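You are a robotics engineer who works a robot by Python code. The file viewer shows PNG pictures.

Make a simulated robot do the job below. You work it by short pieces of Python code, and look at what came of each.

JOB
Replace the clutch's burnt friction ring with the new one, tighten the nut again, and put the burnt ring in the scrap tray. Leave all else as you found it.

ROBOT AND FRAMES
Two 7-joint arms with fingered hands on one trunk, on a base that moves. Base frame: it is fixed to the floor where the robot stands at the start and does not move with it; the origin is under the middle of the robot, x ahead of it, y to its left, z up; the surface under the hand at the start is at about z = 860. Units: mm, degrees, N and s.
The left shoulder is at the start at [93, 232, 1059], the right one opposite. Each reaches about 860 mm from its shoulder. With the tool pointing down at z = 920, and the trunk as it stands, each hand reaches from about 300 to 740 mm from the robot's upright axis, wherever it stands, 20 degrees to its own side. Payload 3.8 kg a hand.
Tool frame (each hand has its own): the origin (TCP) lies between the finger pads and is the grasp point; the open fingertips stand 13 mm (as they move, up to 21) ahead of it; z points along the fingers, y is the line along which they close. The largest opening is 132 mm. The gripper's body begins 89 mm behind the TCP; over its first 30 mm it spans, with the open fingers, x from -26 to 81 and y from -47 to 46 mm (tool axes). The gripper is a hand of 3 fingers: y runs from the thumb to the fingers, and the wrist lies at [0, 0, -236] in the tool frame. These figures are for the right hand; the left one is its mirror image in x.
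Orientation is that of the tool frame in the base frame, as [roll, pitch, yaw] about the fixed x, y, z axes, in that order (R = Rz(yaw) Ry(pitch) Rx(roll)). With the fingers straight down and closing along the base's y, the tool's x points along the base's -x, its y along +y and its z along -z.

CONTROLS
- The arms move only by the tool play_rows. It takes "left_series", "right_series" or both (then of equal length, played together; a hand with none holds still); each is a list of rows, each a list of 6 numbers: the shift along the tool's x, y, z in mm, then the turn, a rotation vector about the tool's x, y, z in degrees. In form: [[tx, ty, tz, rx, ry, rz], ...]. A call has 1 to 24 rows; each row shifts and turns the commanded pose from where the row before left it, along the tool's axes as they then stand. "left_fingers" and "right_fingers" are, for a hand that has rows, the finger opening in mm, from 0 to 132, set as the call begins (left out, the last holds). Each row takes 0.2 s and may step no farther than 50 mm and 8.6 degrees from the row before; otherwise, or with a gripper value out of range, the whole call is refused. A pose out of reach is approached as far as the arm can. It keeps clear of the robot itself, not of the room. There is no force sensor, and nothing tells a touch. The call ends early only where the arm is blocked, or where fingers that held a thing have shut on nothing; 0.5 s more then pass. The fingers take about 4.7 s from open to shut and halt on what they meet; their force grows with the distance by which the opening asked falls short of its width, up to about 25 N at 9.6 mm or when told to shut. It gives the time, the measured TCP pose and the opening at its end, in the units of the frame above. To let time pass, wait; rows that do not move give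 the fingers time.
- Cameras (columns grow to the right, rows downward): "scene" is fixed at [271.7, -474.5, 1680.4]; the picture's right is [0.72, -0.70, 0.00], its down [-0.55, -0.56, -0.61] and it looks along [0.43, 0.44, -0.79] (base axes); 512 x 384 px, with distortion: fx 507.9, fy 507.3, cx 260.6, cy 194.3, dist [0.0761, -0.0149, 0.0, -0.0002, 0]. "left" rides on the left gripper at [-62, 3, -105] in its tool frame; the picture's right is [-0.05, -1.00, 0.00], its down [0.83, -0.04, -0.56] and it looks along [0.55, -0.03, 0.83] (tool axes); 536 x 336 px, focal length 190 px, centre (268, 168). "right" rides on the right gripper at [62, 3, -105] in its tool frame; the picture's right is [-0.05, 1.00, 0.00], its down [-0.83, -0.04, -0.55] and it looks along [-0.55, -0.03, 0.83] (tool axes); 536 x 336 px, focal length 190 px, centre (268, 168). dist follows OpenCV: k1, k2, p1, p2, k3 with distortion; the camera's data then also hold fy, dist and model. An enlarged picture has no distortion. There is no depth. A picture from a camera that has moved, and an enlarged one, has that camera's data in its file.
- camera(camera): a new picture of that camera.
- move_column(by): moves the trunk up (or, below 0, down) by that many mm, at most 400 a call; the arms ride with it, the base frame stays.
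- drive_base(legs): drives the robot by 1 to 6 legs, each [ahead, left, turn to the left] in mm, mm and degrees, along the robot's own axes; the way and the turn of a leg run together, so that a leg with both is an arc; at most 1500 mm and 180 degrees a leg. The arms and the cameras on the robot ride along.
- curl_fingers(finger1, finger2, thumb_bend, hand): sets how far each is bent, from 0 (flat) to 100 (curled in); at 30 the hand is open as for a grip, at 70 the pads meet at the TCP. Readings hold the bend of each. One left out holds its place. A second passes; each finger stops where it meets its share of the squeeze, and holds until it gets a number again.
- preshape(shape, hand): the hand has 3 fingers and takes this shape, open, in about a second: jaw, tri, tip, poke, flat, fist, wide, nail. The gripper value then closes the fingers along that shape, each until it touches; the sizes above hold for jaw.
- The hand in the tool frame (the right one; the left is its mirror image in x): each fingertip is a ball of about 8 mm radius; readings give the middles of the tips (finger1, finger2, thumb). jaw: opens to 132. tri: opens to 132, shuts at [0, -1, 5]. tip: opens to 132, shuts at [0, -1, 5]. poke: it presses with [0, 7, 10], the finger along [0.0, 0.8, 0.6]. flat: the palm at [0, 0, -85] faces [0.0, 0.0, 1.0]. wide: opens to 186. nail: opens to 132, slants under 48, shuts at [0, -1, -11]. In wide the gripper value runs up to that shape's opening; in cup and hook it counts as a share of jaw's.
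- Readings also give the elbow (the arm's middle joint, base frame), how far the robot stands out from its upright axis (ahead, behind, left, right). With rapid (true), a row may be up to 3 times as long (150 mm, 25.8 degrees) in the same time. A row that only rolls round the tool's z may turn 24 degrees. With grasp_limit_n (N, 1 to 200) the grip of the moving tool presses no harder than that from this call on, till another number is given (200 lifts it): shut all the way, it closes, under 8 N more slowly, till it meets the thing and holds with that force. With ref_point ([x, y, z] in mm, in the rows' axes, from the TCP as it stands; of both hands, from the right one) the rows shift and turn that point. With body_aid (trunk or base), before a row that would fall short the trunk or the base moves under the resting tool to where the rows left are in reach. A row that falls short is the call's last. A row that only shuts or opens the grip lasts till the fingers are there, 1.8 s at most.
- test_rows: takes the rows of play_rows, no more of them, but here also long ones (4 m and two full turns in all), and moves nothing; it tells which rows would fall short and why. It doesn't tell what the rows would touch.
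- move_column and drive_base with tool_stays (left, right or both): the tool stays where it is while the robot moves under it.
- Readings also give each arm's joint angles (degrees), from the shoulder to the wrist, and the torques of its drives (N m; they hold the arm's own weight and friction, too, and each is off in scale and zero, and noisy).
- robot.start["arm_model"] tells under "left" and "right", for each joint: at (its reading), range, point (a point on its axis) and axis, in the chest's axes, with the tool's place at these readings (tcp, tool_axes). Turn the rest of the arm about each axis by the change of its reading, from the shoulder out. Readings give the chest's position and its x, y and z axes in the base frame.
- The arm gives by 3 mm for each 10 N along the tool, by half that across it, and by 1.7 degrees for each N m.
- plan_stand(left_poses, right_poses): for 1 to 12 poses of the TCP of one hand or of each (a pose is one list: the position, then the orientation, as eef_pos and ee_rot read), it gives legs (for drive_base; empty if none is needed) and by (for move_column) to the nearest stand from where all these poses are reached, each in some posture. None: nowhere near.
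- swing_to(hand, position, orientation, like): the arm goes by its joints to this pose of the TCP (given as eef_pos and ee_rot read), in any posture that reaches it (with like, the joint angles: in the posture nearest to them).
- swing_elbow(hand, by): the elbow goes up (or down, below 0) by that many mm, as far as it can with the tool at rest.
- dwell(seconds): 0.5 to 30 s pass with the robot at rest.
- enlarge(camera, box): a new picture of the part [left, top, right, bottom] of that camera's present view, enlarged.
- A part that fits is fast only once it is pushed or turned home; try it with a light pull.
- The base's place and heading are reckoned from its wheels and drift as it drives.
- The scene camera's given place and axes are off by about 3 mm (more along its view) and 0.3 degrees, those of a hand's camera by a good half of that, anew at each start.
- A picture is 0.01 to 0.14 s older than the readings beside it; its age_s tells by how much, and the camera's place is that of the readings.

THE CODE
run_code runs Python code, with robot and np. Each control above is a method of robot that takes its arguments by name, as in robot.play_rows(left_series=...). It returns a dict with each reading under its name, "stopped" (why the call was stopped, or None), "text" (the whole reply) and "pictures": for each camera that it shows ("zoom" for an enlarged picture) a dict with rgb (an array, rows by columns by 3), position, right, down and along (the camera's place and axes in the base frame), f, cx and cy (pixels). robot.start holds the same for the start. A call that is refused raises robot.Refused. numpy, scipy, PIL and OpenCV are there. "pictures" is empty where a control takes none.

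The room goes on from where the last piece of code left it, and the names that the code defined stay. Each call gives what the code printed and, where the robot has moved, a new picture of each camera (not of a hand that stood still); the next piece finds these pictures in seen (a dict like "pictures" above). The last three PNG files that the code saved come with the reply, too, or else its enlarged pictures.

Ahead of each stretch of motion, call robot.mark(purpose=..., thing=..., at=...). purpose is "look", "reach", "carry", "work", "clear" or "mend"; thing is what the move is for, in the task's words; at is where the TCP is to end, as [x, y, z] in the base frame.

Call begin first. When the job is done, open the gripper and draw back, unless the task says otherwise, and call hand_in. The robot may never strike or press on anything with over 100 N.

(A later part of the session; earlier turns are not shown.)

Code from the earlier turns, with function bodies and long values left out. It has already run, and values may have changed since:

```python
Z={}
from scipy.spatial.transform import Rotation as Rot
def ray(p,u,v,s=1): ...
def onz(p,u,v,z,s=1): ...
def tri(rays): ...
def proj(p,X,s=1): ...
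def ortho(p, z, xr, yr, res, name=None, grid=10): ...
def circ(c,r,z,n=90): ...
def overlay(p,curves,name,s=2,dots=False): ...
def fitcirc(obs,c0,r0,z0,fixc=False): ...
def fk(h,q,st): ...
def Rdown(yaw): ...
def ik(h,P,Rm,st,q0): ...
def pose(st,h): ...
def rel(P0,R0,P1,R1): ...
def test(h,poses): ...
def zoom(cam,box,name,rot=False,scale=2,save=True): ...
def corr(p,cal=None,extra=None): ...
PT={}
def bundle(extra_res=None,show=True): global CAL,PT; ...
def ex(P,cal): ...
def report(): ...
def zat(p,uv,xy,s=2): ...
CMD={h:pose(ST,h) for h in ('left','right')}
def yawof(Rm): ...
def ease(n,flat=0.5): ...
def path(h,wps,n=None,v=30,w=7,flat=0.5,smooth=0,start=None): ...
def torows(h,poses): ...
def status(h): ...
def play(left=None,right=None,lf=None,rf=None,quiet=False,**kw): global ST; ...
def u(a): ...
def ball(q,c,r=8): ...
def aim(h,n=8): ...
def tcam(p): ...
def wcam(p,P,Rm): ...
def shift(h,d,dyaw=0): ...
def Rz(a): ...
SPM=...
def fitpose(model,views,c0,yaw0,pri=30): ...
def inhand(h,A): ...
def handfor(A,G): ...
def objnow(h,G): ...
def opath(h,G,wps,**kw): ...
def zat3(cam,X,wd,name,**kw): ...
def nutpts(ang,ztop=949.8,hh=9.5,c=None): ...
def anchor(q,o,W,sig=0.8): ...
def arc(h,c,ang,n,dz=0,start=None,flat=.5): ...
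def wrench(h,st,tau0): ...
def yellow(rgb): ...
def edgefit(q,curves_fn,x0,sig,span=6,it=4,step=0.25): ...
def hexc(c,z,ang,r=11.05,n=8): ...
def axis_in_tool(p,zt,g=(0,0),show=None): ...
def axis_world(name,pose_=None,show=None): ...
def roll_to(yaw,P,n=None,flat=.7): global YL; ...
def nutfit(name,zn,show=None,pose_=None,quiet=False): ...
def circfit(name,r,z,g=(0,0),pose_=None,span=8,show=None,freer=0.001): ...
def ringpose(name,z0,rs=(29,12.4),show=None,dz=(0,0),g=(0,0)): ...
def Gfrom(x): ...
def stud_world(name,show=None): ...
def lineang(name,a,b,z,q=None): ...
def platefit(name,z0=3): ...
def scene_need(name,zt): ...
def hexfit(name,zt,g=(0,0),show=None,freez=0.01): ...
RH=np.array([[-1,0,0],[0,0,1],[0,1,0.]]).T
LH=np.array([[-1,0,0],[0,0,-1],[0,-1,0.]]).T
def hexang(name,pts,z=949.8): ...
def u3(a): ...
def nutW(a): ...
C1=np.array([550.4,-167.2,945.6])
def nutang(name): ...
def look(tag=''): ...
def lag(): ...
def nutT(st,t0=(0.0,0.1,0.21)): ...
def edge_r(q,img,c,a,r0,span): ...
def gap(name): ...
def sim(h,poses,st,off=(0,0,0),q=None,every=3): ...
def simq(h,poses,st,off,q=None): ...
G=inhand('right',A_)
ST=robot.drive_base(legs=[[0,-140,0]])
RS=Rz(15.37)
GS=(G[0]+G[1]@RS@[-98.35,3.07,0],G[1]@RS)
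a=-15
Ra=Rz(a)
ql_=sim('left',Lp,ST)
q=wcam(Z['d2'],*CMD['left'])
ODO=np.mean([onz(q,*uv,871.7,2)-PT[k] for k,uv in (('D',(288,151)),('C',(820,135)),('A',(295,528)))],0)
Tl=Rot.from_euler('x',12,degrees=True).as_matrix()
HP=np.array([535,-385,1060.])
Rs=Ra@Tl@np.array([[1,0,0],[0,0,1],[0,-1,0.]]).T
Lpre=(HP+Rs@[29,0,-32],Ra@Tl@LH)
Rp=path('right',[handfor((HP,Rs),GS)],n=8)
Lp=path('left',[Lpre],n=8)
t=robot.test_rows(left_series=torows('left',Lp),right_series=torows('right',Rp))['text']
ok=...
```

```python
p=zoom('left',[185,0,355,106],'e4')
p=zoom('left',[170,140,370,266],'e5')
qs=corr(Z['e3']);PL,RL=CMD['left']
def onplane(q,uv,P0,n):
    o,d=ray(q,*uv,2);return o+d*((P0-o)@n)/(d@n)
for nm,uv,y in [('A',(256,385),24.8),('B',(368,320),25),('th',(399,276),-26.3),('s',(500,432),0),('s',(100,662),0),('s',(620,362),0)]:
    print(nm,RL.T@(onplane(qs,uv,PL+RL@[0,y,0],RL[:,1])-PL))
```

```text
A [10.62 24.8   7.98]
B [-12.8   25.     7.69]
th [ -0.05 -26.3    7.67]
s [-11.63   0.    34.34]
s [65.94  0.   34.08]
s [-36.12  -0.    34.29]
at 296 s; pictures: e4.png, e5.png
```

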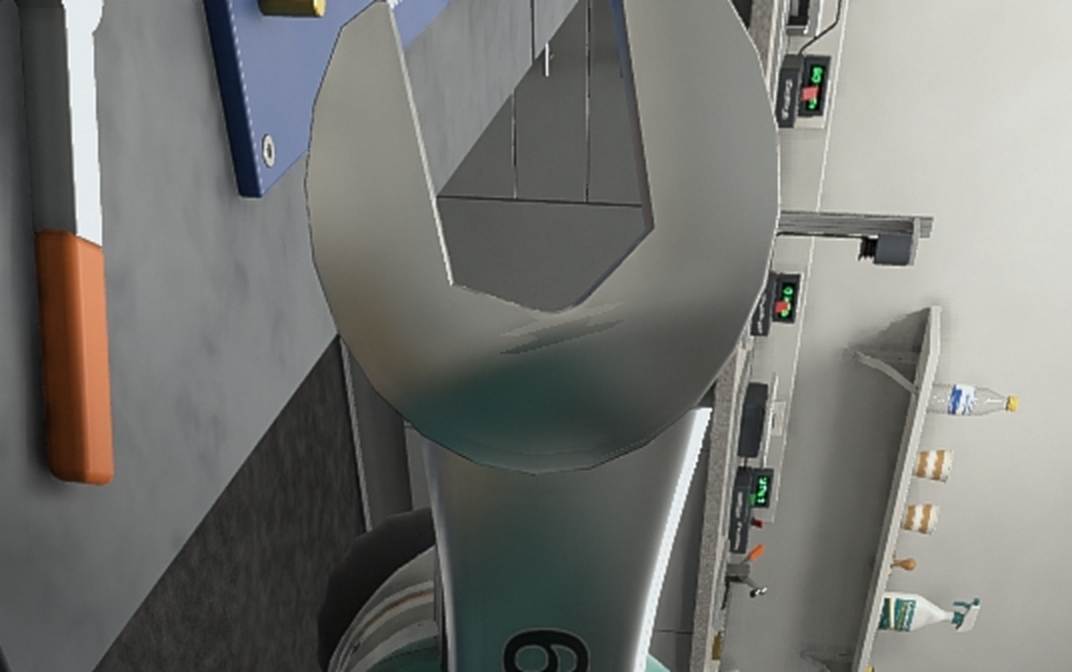

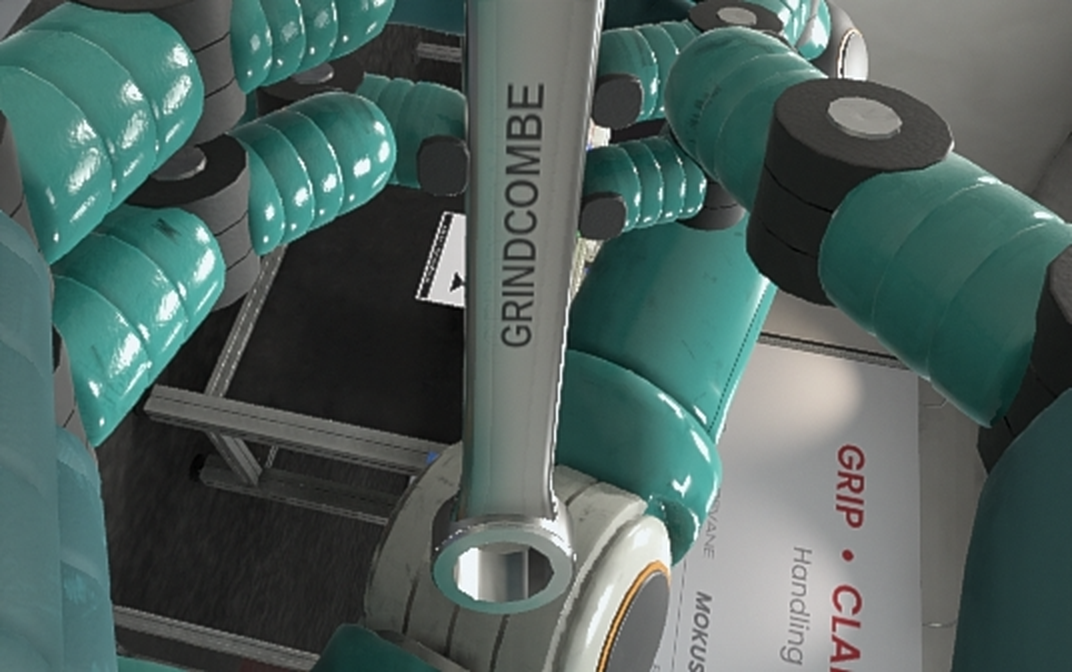

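```python
q5=tcam(Z['e5']);q4=tcam(Z['e4']);q2=tcam(Z['e2'])
for q,a,b in [(q4,(449,660),(644,660)),(q2,(498,420),(588,420)),(q5,(467,0),(603,0)),(q5,(467,250),(579,250)),(q5,(463,460),(553,460))]:
    A=onz(q,*a,31.5,2);B=onz(q,*b,31.5,2);print((A+B)/2,np.linalg.norm(A-B))
for uv in [(442,137),(442,193),(618,73),(618,127),(603,193),(603,239)]: print('nail',onz(q5,*uv,31,2))
print('j',onz(q4,452,286,28,2),onz(q4,654,229,28,2),onz(q4,386,2,28,2))
print('balls',onz(q2,424,435,5,2),onz(q2,427,533,5,2),onz(q2,655,497,5,2))
qr=wcam(Z['e1'],*CMD['right']);An=objnow('right',G)
print(proj(qr,[An[0]+An[1]@np.array(SPM[k]) for k in ('j1','j2','j4','j5','j5b')],2)-[(386,498),(430,367),(640,376),(593,505),(580,436)])
```

```text
[-26.12  -0.61  31.5 ] 21.728876517030017
[-5.96 -0.71 31.5 ] 21.47726101266198
[ 1.04 -0.87 31.5 ] 19.93855684643519
[48.2  -1.55 31.5 ] 19.31021649142824
[102.93  -1.34  31.5 ] 18.21001201728232
nail [25.4  12.54 31.  ]
nail [36.43 12.46 31.  ]
nail [ 12.29 -14.22  31.  ]
nail [ 22.01 -15.23  31.  ]
nail [ 34.98 -14.09  31.  ]
nail [ 44.64 -15.02  31.  ]
j [-60.63  10.43  28.  ] [-65.95  -7.8   28.  ] [-80.27  16.33  28.  ]
balls [-12.69  23.11   5.  ] [10.24 23.6   5.  ] [ -1.31 -24.08   5.  ]
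[[ 1.87  4.49]
 [ 4.95  2.83]
 [ 5.79 -2.01]
 [ 3.22 -1.72]
 [ 5.59 -1.62]]
at 296 s; pictures: none, as the robot has not moved
```

```python
PL,RL=CMD['left'];Lg=(PL+RL@[2,-.5,27],RL)
robot.mark(purpose='mend',thing='spanner',at=[float(v) for v in Lg[0]])
ok=play(left=path('left',[Lg],n=5));print(ST['left_elbow'],ST['right_width'])
p=zoom('left',[170,110,370,236],'e5')
p=zat3('scene',Lg[0],100,'e3')
p=zat3('right',Lg[0],180,'e1')
```

```text
left t 297.2 pos [ 562.3 -386.8 1060.2] yaw 165.2 | err [-0.02  0.56 -1.33] [ 0.21 -0.37  0.2 ] | w 33.5 stop None
   tips [[-11.9, 25.0, 5.6], [12.3, 24.8, 5.8], [0.4, -26.3, 3.6]] bend [60.0, 60.0, 60.0] 
   q [110.0, 39.7, -57.5, 96.8, -48.8, 36.7, -43.1] tau [18.54, 6.22, 5.09, -0.1, 0.62, -0.74, 0.15]
[542.8, 115.1, 1033.7] 11.1
at 297 s; pictures: scene, left, e5.png, e3.png, e1.png
```

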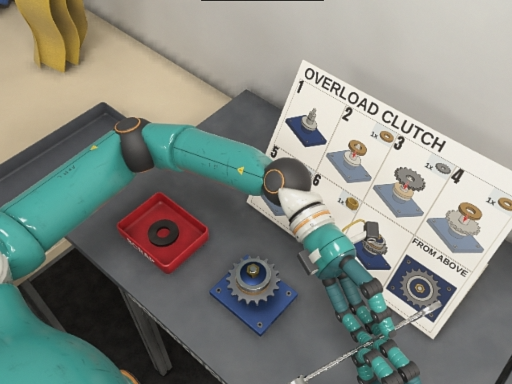

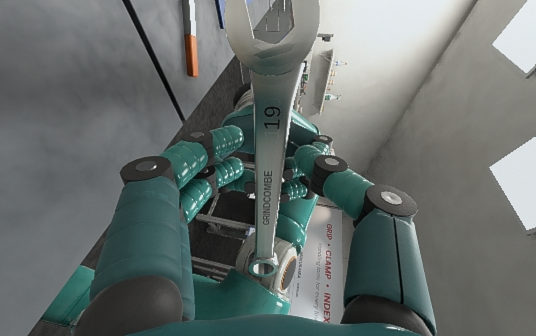

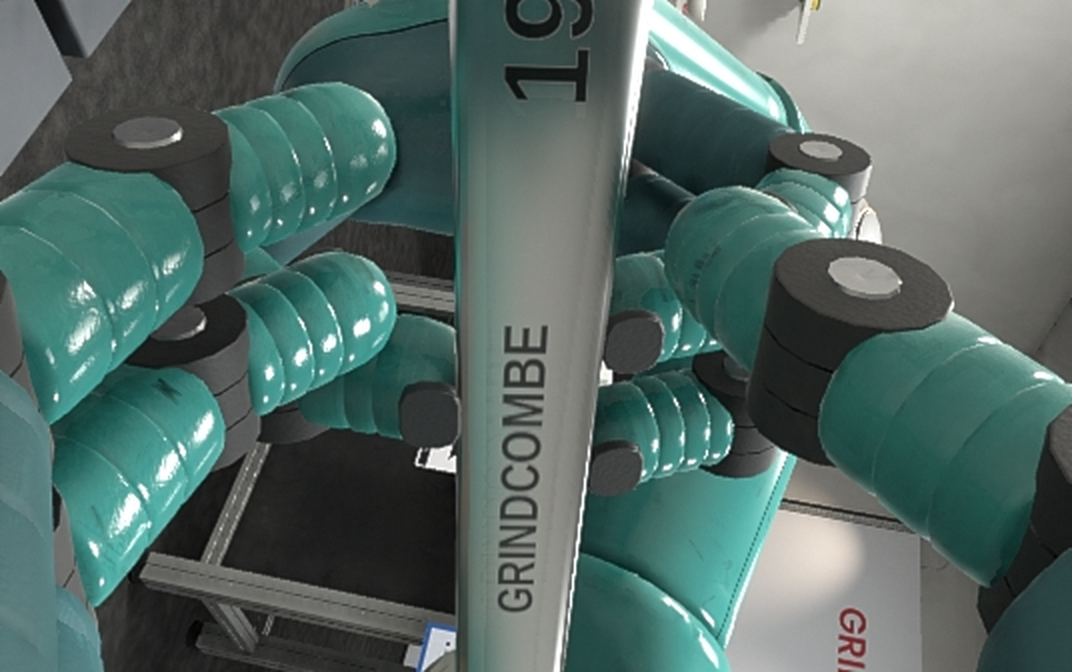

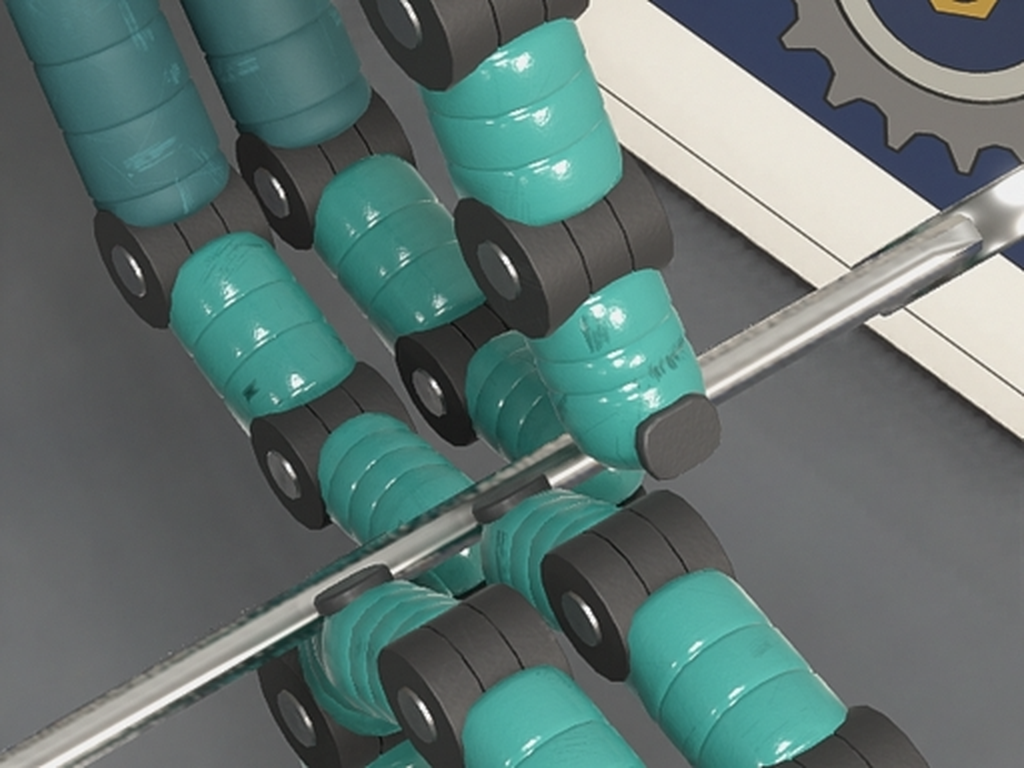

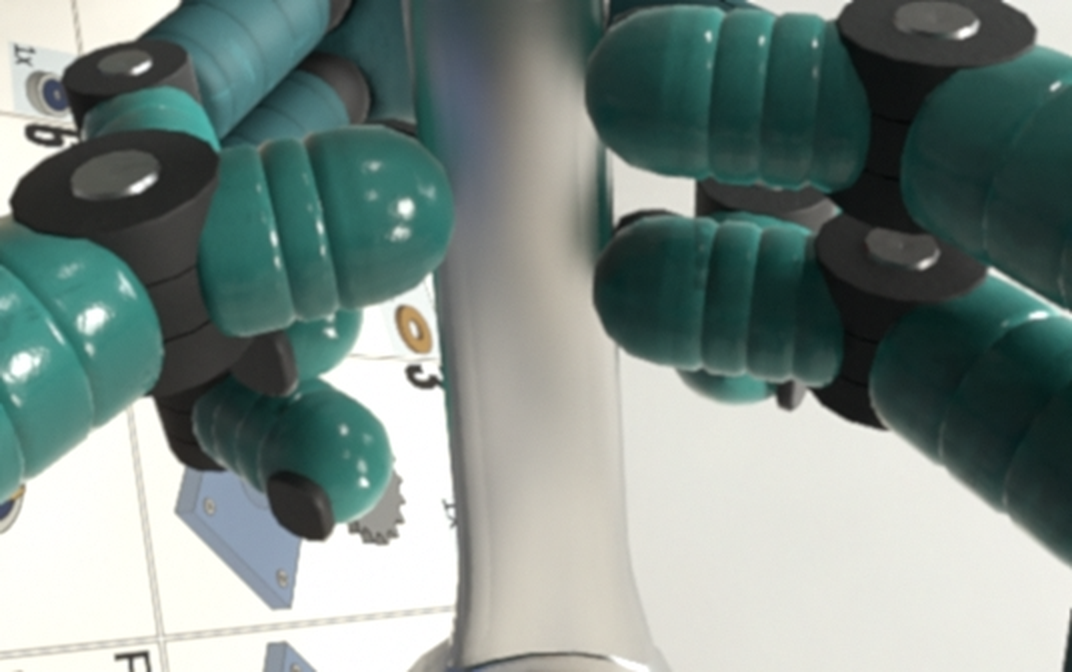

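```python
PL,RL=CMD['left'];Lg=(PL+RL@[0,0,1.2],RL)
ok=play(left=[Lg]*4,lf=0,grasp_limit_n=18);print(ST['left_elbow'],ST['right_width'],ST['right_fingertips'],ST['right_joint torques'])
p=zoom('left',[170,110,370,236],'e5')
p=zat3('scene',Lg[0],100,'e3')
p=zat3('right',Lg[0],180,'e1')
```

```text
left t 298.5 pos [ 563.3 -389.1 1059.2] yaw 165.2 | err [ 1.28 -0.6  -2.08] [ 0.21 -0.37  0.2 ] | w 15.3 stop None
   tips [[-11.8, 14.9, 5.6], [11.7, 14.4, 5.1], [-0.2, -19.1, 4.3]] bend [66.0, 66.0, 64.0] 
   q [109.9, 39.5, -57.7, 96.7, -48.8, 36.6, -43.2] tau [19.14, 5.45, 5.0, -0.13, 0.58, -0.8, 0.24]
[544.3, 113.3, 1034.9] 11.1 [[12.4, 13.9, -10.2], [-11.3, 14.4, -10.3], [0.4, -16.5, -11.0]] [5.13, 5.48, 6.34, 0.52, 0.76, 0.97, 0.18]
at 298 s; pictures: scene, left, e5.png, e3.png, e1.png
```

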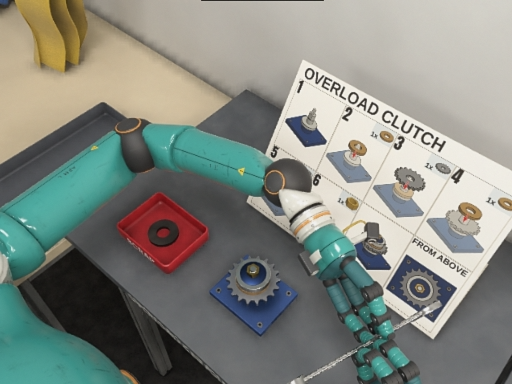

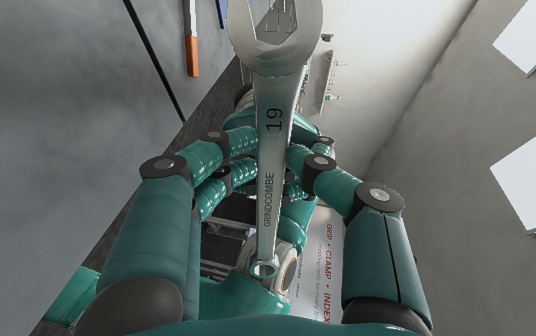

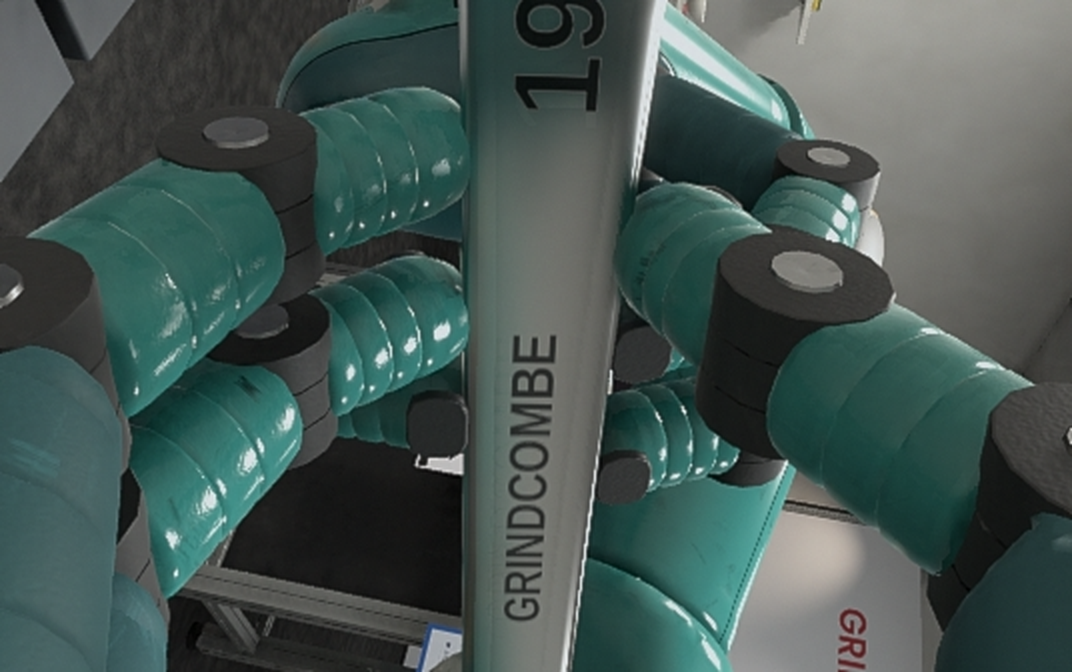

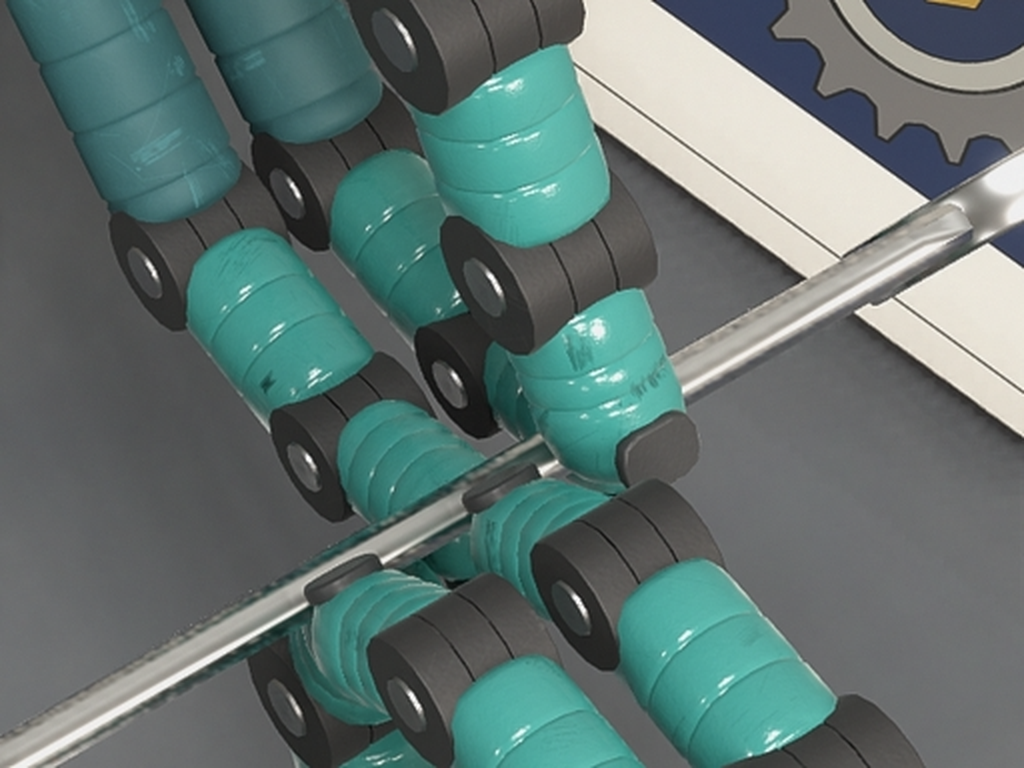

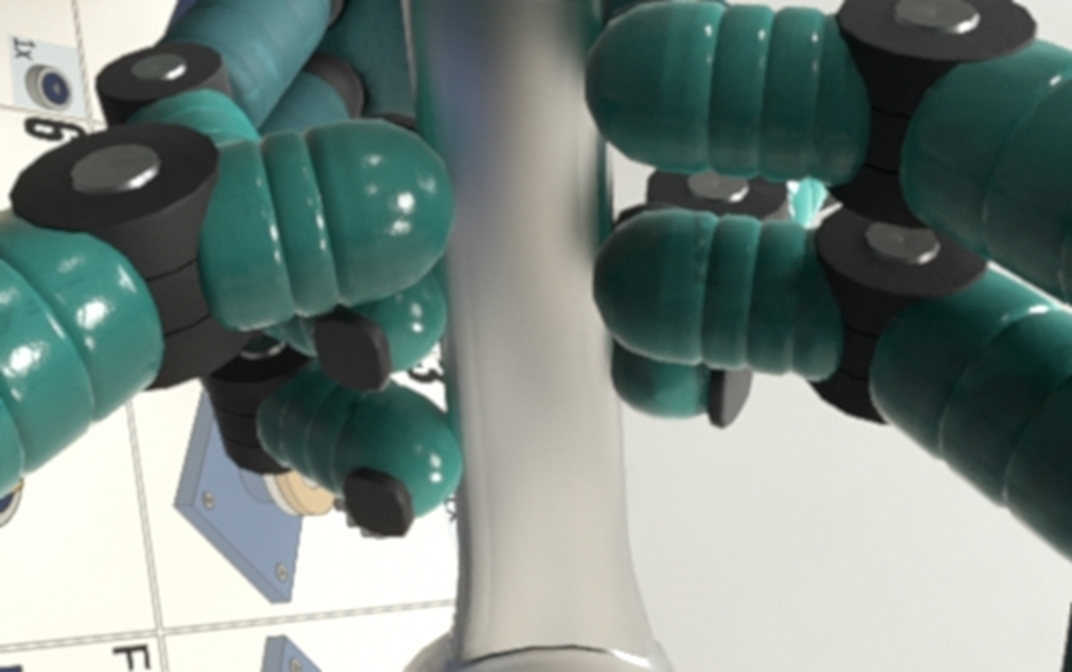

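```python
robot.mark(purpose='clear',thing='spanner',at=[float(v) for v in CMD['right'][0]])
ok=play(right=[CMD['right']]*2,rf=34);print(ST['left_width'],ST['left_fingertips'],ST['left_joint torques'])
p=zoom('left',[100,0,436,210],'e2')
p=zat3('scene',Lg[0],150,'e3')
p=zoom('right',[150,130,390,280],'e1')
```

```text
right t 300.0 pos [ 536.3 -383.  1062.4] yaw 164.9 | err [ 0.87 -0.74 -0.29] [-0.01 -0.11 -0.07] | w 32.5 stop None
   tips [[12.2, 25.0, -9.7], [-11.7, 24.9, -9.4], [-0.2, -27.2, -12.3]] bend [64.0, 64.0, 46.0] 
   q [105.1, 116.6, -101.0, 130.4, 46.1, 60.6, 38.1] tau [4.43, 5.09, 5.48, 0.05, 0.51, 0.7, 0.23]
15.3 [[-12.3, 15.9, 4.9], [11.7, 14.4, 5.1], [0.4, -18.2, 3.8]] [19.38, 5.51, 5.55, 0.14, 0.88, -0.97, 0.18]
at 300 s; pictures: scene, right, e2.png, e3.png, e1.png
```

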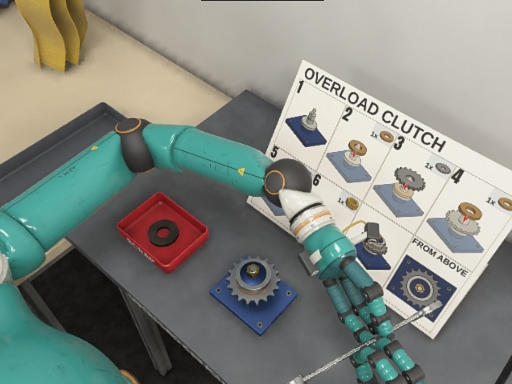

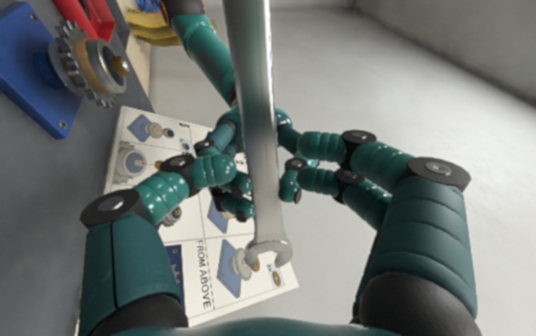

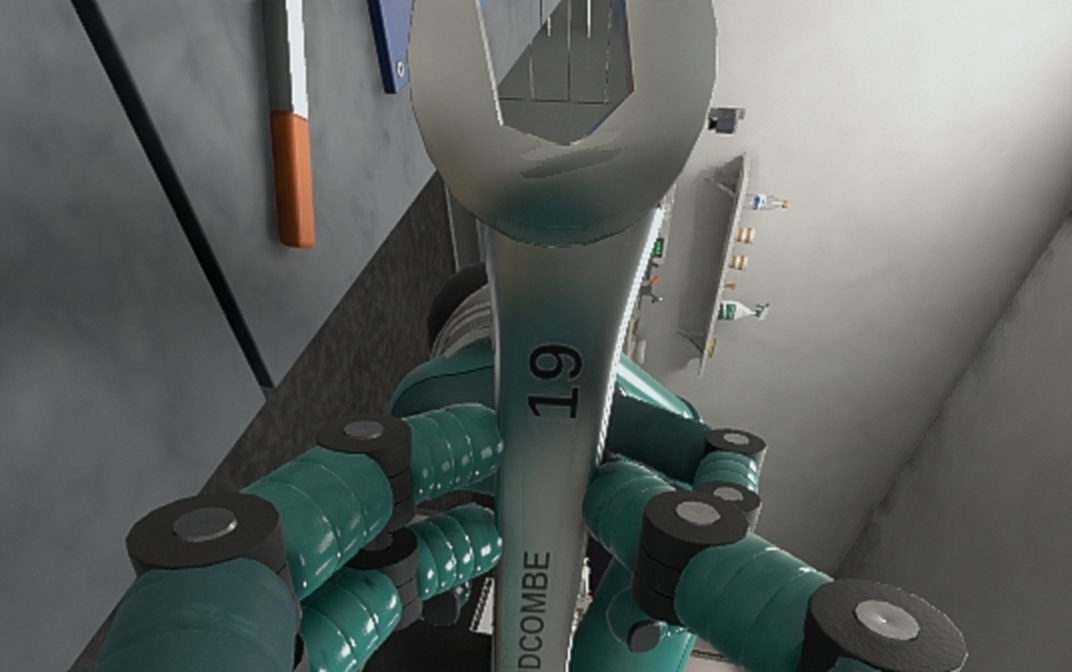

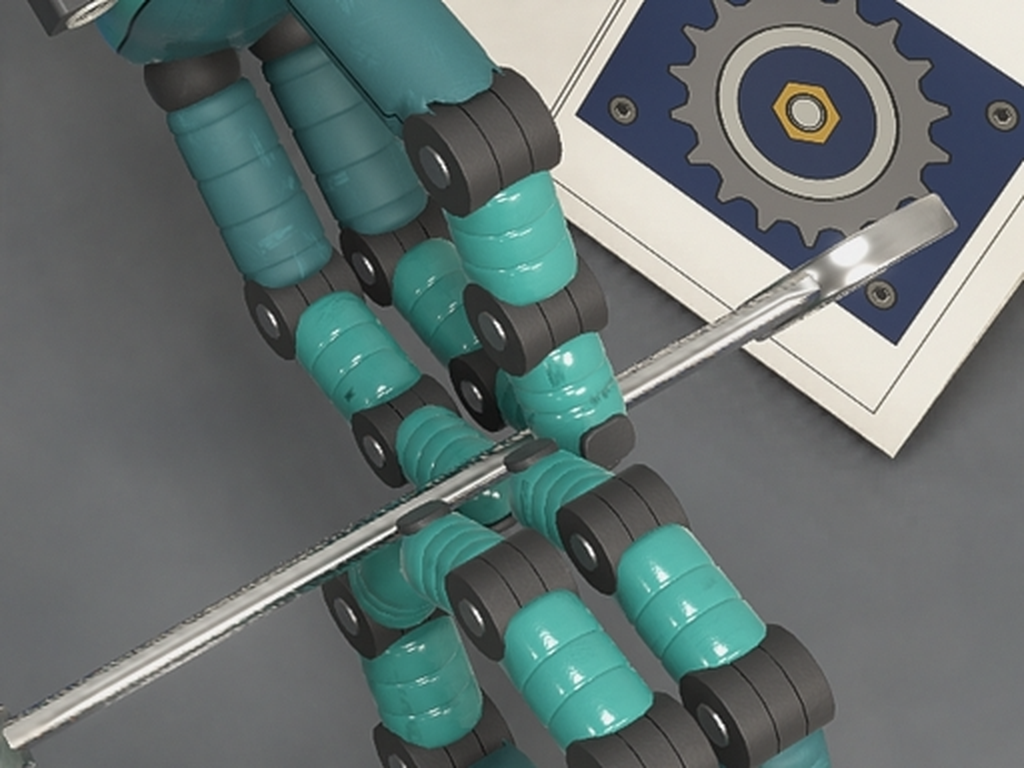

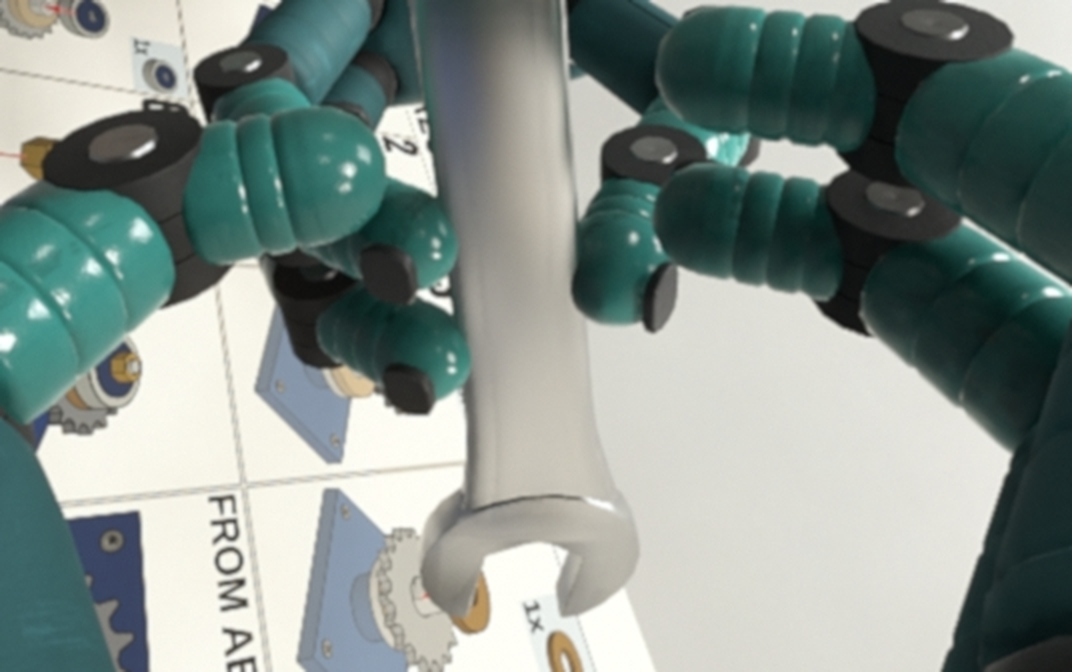

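```python
PR,RR=CMD['right']
Rend=((490,-545,1085),Ra@Rot.from_euler('x',-45,degrees=True).as_matrix()@RH)
Rp=path('right',[(PR-45*RR[:,2],RR),Rend],n=16,smooth=1,v=22)
Lend=((533.2,-375.5,892),Rdown(262.4))
L0=CMD['left']
Lp=path('left',[Lend],n=21,flat=.65)
# turn a little ahead of the descent
Lp=[(L0[0]+(np.array(Lend[0])-L0[0])*(0.35*s+0.65*(s*s*(3-2*s))**1.3),R_) for s,(P_,R_) in zip(ease(21,.65),Lp)]
Lp=[L0]*3+Lp;Rp=Rp+[Rp[-1]]*8
print(np.linalg.norm(np.array(torows('left',Lp))[:,3:],axis=1).max(),np.linalg.norm(np.array(torows('right',Rp))[:,3:],axis=1).max())
print(robot.test_rows(left_series=torows('left',Lp),right_series=torows('right',Rp))['text'])
sim('left',Lp,ST,every=2);sim('right',Rp[:16],ST,every=5)
from scipy.spatial.distance import cdist
for i,((P,R_),(P2,R2)) in enumerate(zip(Lp,Rp)):
    sp=np.array([P+R_@[x,0,4] for x in np.linspace(-90,152,25)]);lh=np.array([P+R_@[0,0,z] for z in np.linspace(-236,0,25)]+[P+R_@[-81,0,-105]])
    rh=np.array([P2+R2@[0,0,z] for z in np.linspace(-236,0,25)]+[P2+R2@[81,0,-105]])
    if i%2: print(i,'sp-rh %.0f lh-rh %.0f lh-clutch %.0f'%(cdist(sp,rh).min(),cdist(lh,rh).min(),cdist(lh,[C1]).min()),'sp zmin %.0f'%sp[:,2].min(),np.round(sp[-1]),np.round(sp[0]))
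```

```text
6.8160093520163985 6.516501559694336
every row is in reach
left fingertips at the last pose, as now bent (base frame): [[521.0, -361.0, 885.0], [519.0, -385.0, 885.0], [553.0, -377.0, 886.0]]
right fingertips at the last pose, as now bent (base frame): [[481.0, -532.0, 1110.0], [504.0, -539.0, 1110.0], [482.0, -572.0, 1074.0]]
0 [ 562. -388. 1061.] q [110.  39. -57.  97. -48.  37. -43.] err 0.0 elbow [ 542.  113. 1033.]
2 [ 562. -388. 1061.] q [110.  39. -57.  97. -48.  37. -43.] err 0.0 elbow [ 542.  113. 1033.]
4 [ 562. -388. 1059.] q [112.  41. -59.  99. -52.  35. -36.] err 0.0 elbow [ 542.  117. 1044.]
6 [ 560. -388. 1052.] q [118.  44. -65. 103. -63.  31. -13.] err 0.0 elbow [ 539.  123. 1079.]
8 [ 558. -387. 1038.] q [126.  45. -71. 107. -77.  32.  15.] err 0.0 elbow [ 534.  119. 1120.]
10 [ 555. -385. 1018.] q [132.  44. -76. 109. -85.  37.  37.] err 0.0 elbow [ 529.  103. 1150.]
12 [ 550. -383.  994.] q [137.  40. -80. 108. -88.  44.  52.] err 0.0 elbow [ 525.   79. 1172.]
14 [ 546. -381.  966.] q [141.  35. -83. 105. -86.  51.  63.] err 0.0 elbow [ 521.   47. 1185.]
16 [ 541. -379.  939.] q [143.  30. -85. 100. -81.  59.  71.] err 0.0 elbow [ 517.   13. 1189.]
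18 [ 537. -377.  915.] q [144.  23. -87.  92. -75.  66.  76.] err 0.0 elbow [ 513.  -23. 1184.]
20 [ 534. -376.  898.] q [144.  17. -88.  82. -69.  75.  80.] err 0.0 elbow [ 506.  -58. 1174.]
22 [ 533. -376.  892.] q [143.  13. -89.  75. -66.  80.  81.] err 0.0 elbow [ 501.  -78. 1166.]
23 [ 533. -376.  892.] q [143.  12. -89.  74. -65.  81.  81.] err 0.0 elbow [ 500.  -80. 1165.]
0 [ 535. -385. 1062.] q [ 105.  117. -101.  130.   46.   61.   39.] err 0.0 elbow [ 250. -731. 1130.]
5 [ 518. -446. 1055.] q [104. 128. -97. 124.  30.  65.  58.] err 0.0 elbow [ 189. -724. 1147.]
10 [ 501. -508. 1074.] q [103. 137. -73. 114.  -3.  72.  98.] err 0.0 elbow [ 146. -708. 1167.]
15 [ 490. -545. 1085.] q [102. 134. -59. 107. -20.  85. 113.] err 0.0 elbow [ 158. -708. 1175.]
1 sp-rh 8 lh-rh 29 lh-clutch 171 sp zmin 1060 [ 414. -353. 1060.] [ 648. -416. 1060.]
3 sp-rh 35 lh-rh 48 lh-clutch 172 sp zmin 1059 [ 414. -355. 1061.] [ 648. -415. 1059.]
5 sp-rh 60 lh-rh 72 lh-clutch 174 sp zmin 1049 [ 411. -368. 1067.] [ 649. -406. 1049.]
7 sp-rh 79 lh-rh 98 lh-clutch 181 sp zmin 1028 [ 410. -393. 1072.] [ 648. -390. 1028.]
9 sp-rh 95 lh-rh 128 lh-clutch 181 sp zmin 1003 [ 413. -420. 1066.] [ 642. -371. 1003.]
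11 sp-rh 105 lh-rh 163 lh-clutch 161 sp zmin 977 [ 421. -447. 1050.] [ 631. -352.  977.]
13 sp-rh 107 lh-rh 196 lh-clutch 143 sp zmin 949 [ 433. -471. 1024.] [ 617. -333.  949.]
15 sp-rh 114 lh-rh 214 lh-clutch 130 sp zmin 924 [ 449. -492.  992.] [ 601. -317.  924.]
17 sp-rh 135 lh-rh 212 lh-clutch 125 sp zmin 903 [ 468. -509.  957.] [ 582. -303.  903.]
19 sp-rh 165 lh-rh 199 lh-clutch 127 sp zmin 890 [ 489. -520.  921.] [ 564. -292.  890.]
21 sp-rh 191 lh-rh 181 lh-clutch 135 sp zmin 887 [ 507. -525.  896.] [ 550. -287.  887.]
23 sp-rh 199 lh-rh 175 lh-clutch 138 sp zmin 888 [ 513. -526.  888.] [ 545. -286.  888.]
at 300 s; pictures: scene
```

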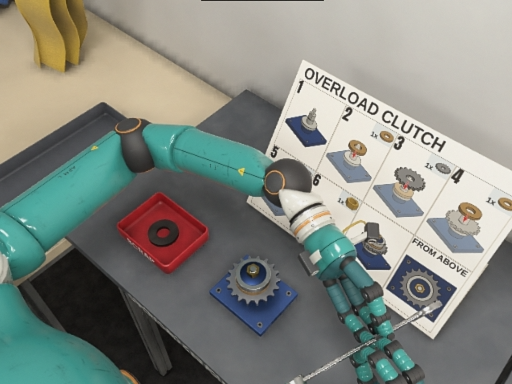

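```python
robot.mark(purpose='carry',thing='spanner',at=[533.2,-375.5,892])
ok=play(left=Lp,right=Rp);print(ST['left_elbow'],ST['right_elbow'])
p=zoom('left',[100,0,436,210],'f1')
p=zoom('left',[170,160,370,286],'f2')
p=zat3('scene',(540,-335,885),150,'f3')
```

```text
left t 305.4 pos [ 534.4 -375.5  889.9] yaw 262.6 | err [ 1.2  0.  -2.1] [ 0.47 -0.26  0.2 ] | w 15.4 stop None
   tips [[-11.7, 15.2, 6.1], [11.7, 14.4, 5.1], [0.4, -18.2, 3.8]] bend [66.0, 66.0, 64.0] 
   q [152.5, 10.7, -102.0, 73.9, -51.5, 71.5, 75.6] tau [17.86, 11.42, 3.26, -3.41, 0.06, -0.26, 0.2]
right t 305.4 pos [ 491.  -544.8 1085.7] yaw 164.6 | err [1.  0.2 0.7] [ 0.12  0.07 -0.4 ] | w 32.5 stop None
   tips [[12.2, 25.0, -9.7], [-11.7, 24.9, -9.4], [-0.2, -27.2, -12.3]] bend [64.0, 64.0, 46.0] 
   q [91.0, 137.7, -54.2, 106.8, -15.5, 82.7, 107.6] tau [1.05, 8.44, 5.83, -2.16, 0.71, -0.12, 0.18]
[475.2, -92.7, 1205.2] [149.8, -690.7, 1201.7]
at 305 s; pictures: scene, right, left, f1.png, f2.png, f3.png
```

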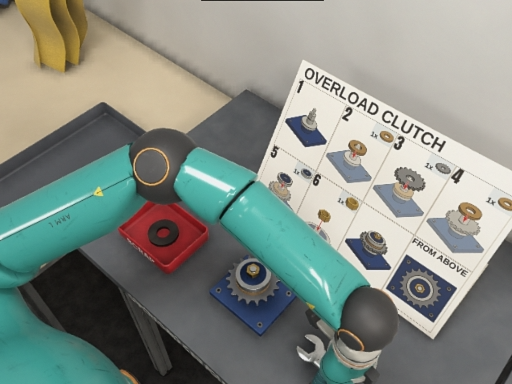

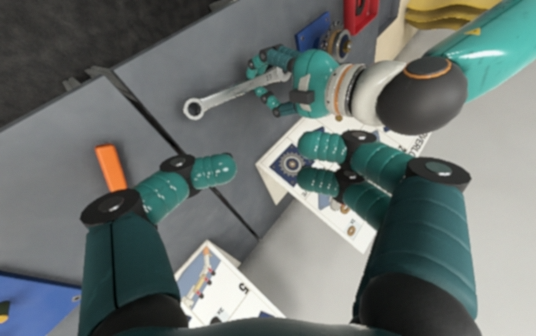

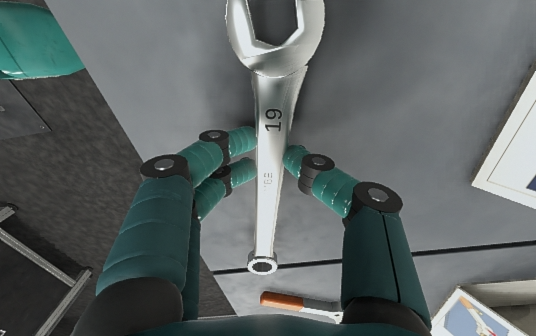

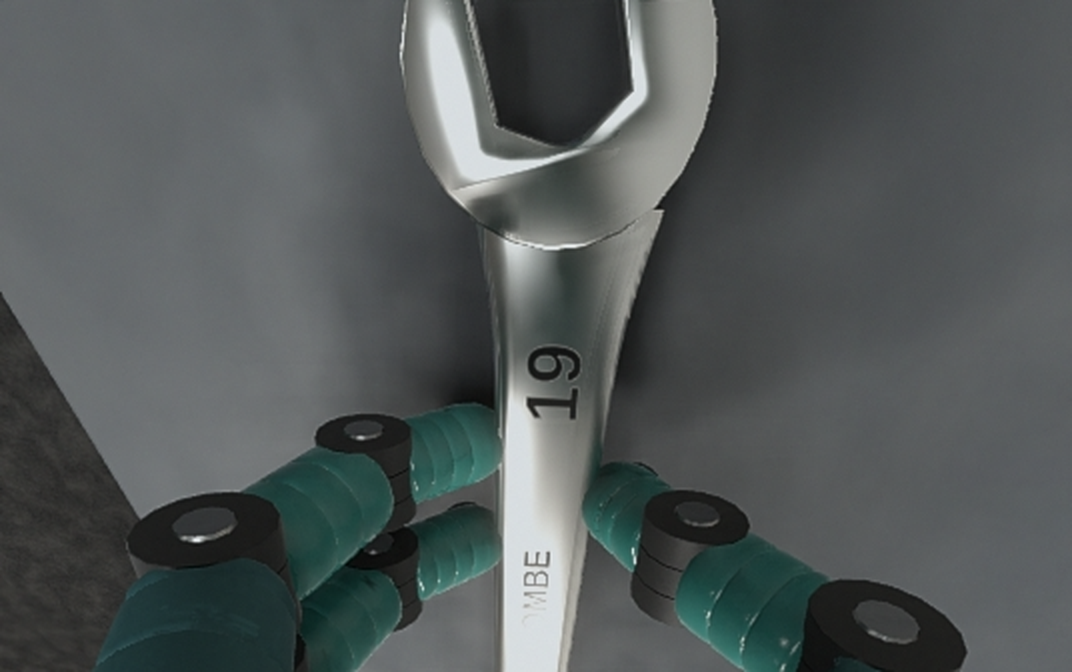

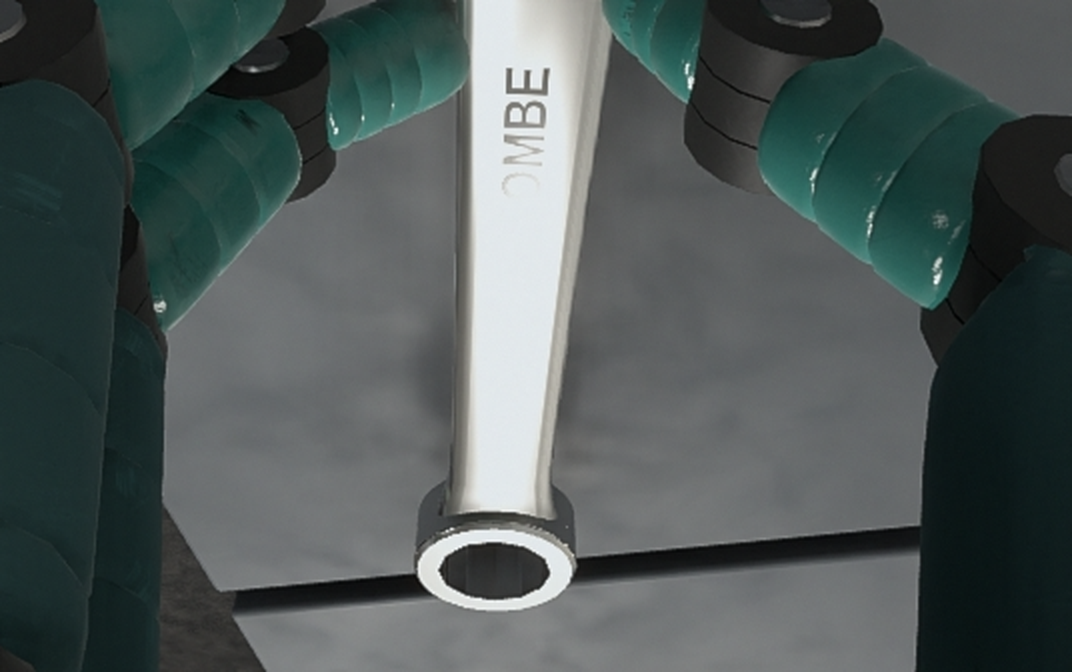

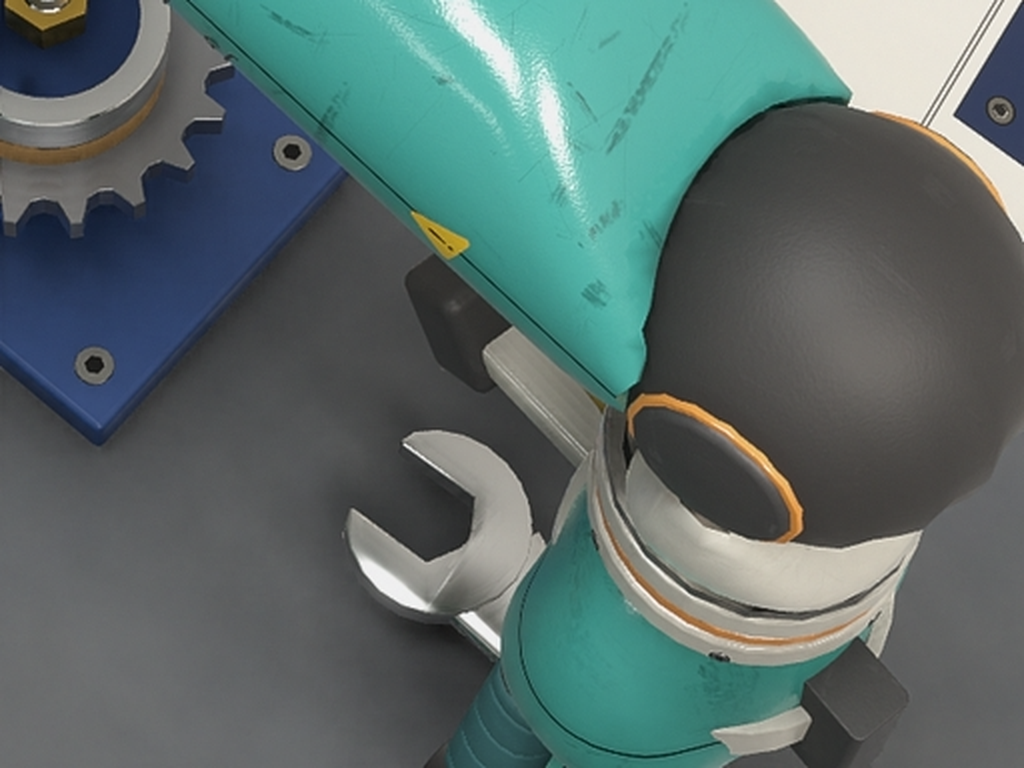

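```python
ql=wcam(Z['f1'],*CMD['left']);ql['position']=ql['position']-ODO
A_=fitpose(SPM,[(corr(Z['f3']),{'j1':(402,441),'j2':(474,496),'j4':(428,562),'j5':(352,508)}),(ql,{'j4':(496,128),'j2':(634,92)})],(542,-306,888),98)
q=wcam(Z['f2'],*CMD['left']);rc=onz(q,496,570,892,2)-ODO;print('ring',rc)
d=np.clip(np.array([542,-306])-A_[0][:2],-4,4);print(d)
Lset=(np.r_[CMD['left'][0][:2]+d,874.6],Rdown(262.4)@Rot.from_euler('y',-1.8,degrees=True).as_matrix())
robot.mark(purpose='carry',thing='spanner',at=[float(v) for v in Lset[0]])
ok=play(left=path('left',[Lset],n=5))
if ok:
    robot.mark(purpose='clear',thing='spanner',at=[float(v) for v in Lset[0]])
    ok=play(left=[Lset]*2,lf=30)
p=zoom('left',[100,0,436,210],'f1')
p=zat3('right',(530,-420,865),170,'f2')
p=zat3('scene',(540,-335,865),150,'f3')
```

```text
pos [ 541.93 -304.9   885.61] rpy [-1.67 -2.18 98.36] res 5.7
ring [ 518.23 -501.23  891.96]
[ 0.07 -1.1 ]
left t 306.8 pos [ 534.6 -377.7  875.9] yaw 262.5 | err [ 1.33 -1.1   1.3 ] [ 0.37 -0.25  0.09] | w 15.5 stop None
   tips [[-11.7, 15.2, 6.1], [11.7, 14.4, 5.1], [0.4, -18.2, 3.8]] bend [66.0, 66.0, 64.0] 
   q [151.6, 8.5, -102.9, 72.0, -52.0, 72.0, 75.5] tau [15.24, 10.97, 2.48, -2.82, -0.02, -0.1, 0.19]
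left t 308.4 pos [ 535.1 -377.4  876.1] yaw 262.5 | err [ 1.83 -0.8   1.5 ] [ 0.37 -0.25  0.09] | w 31.4 stop None
   tips [[-12.1, 23.5, 6.1], [12.3, 23.9, 4.8], [-0.2, -23.7, 3.6]] bend [60.0, 60.0, 61.0] 
   q [151.6, 8.5, -102.9, 72.0, -52.0, 72.0, 75.5] tau [15.05, 9.68, 2.31, -2.6, 0.34, -0.08, 0.22]
at 308 s; pictures: scene, left, f1.png, f2.png, f3.png
```

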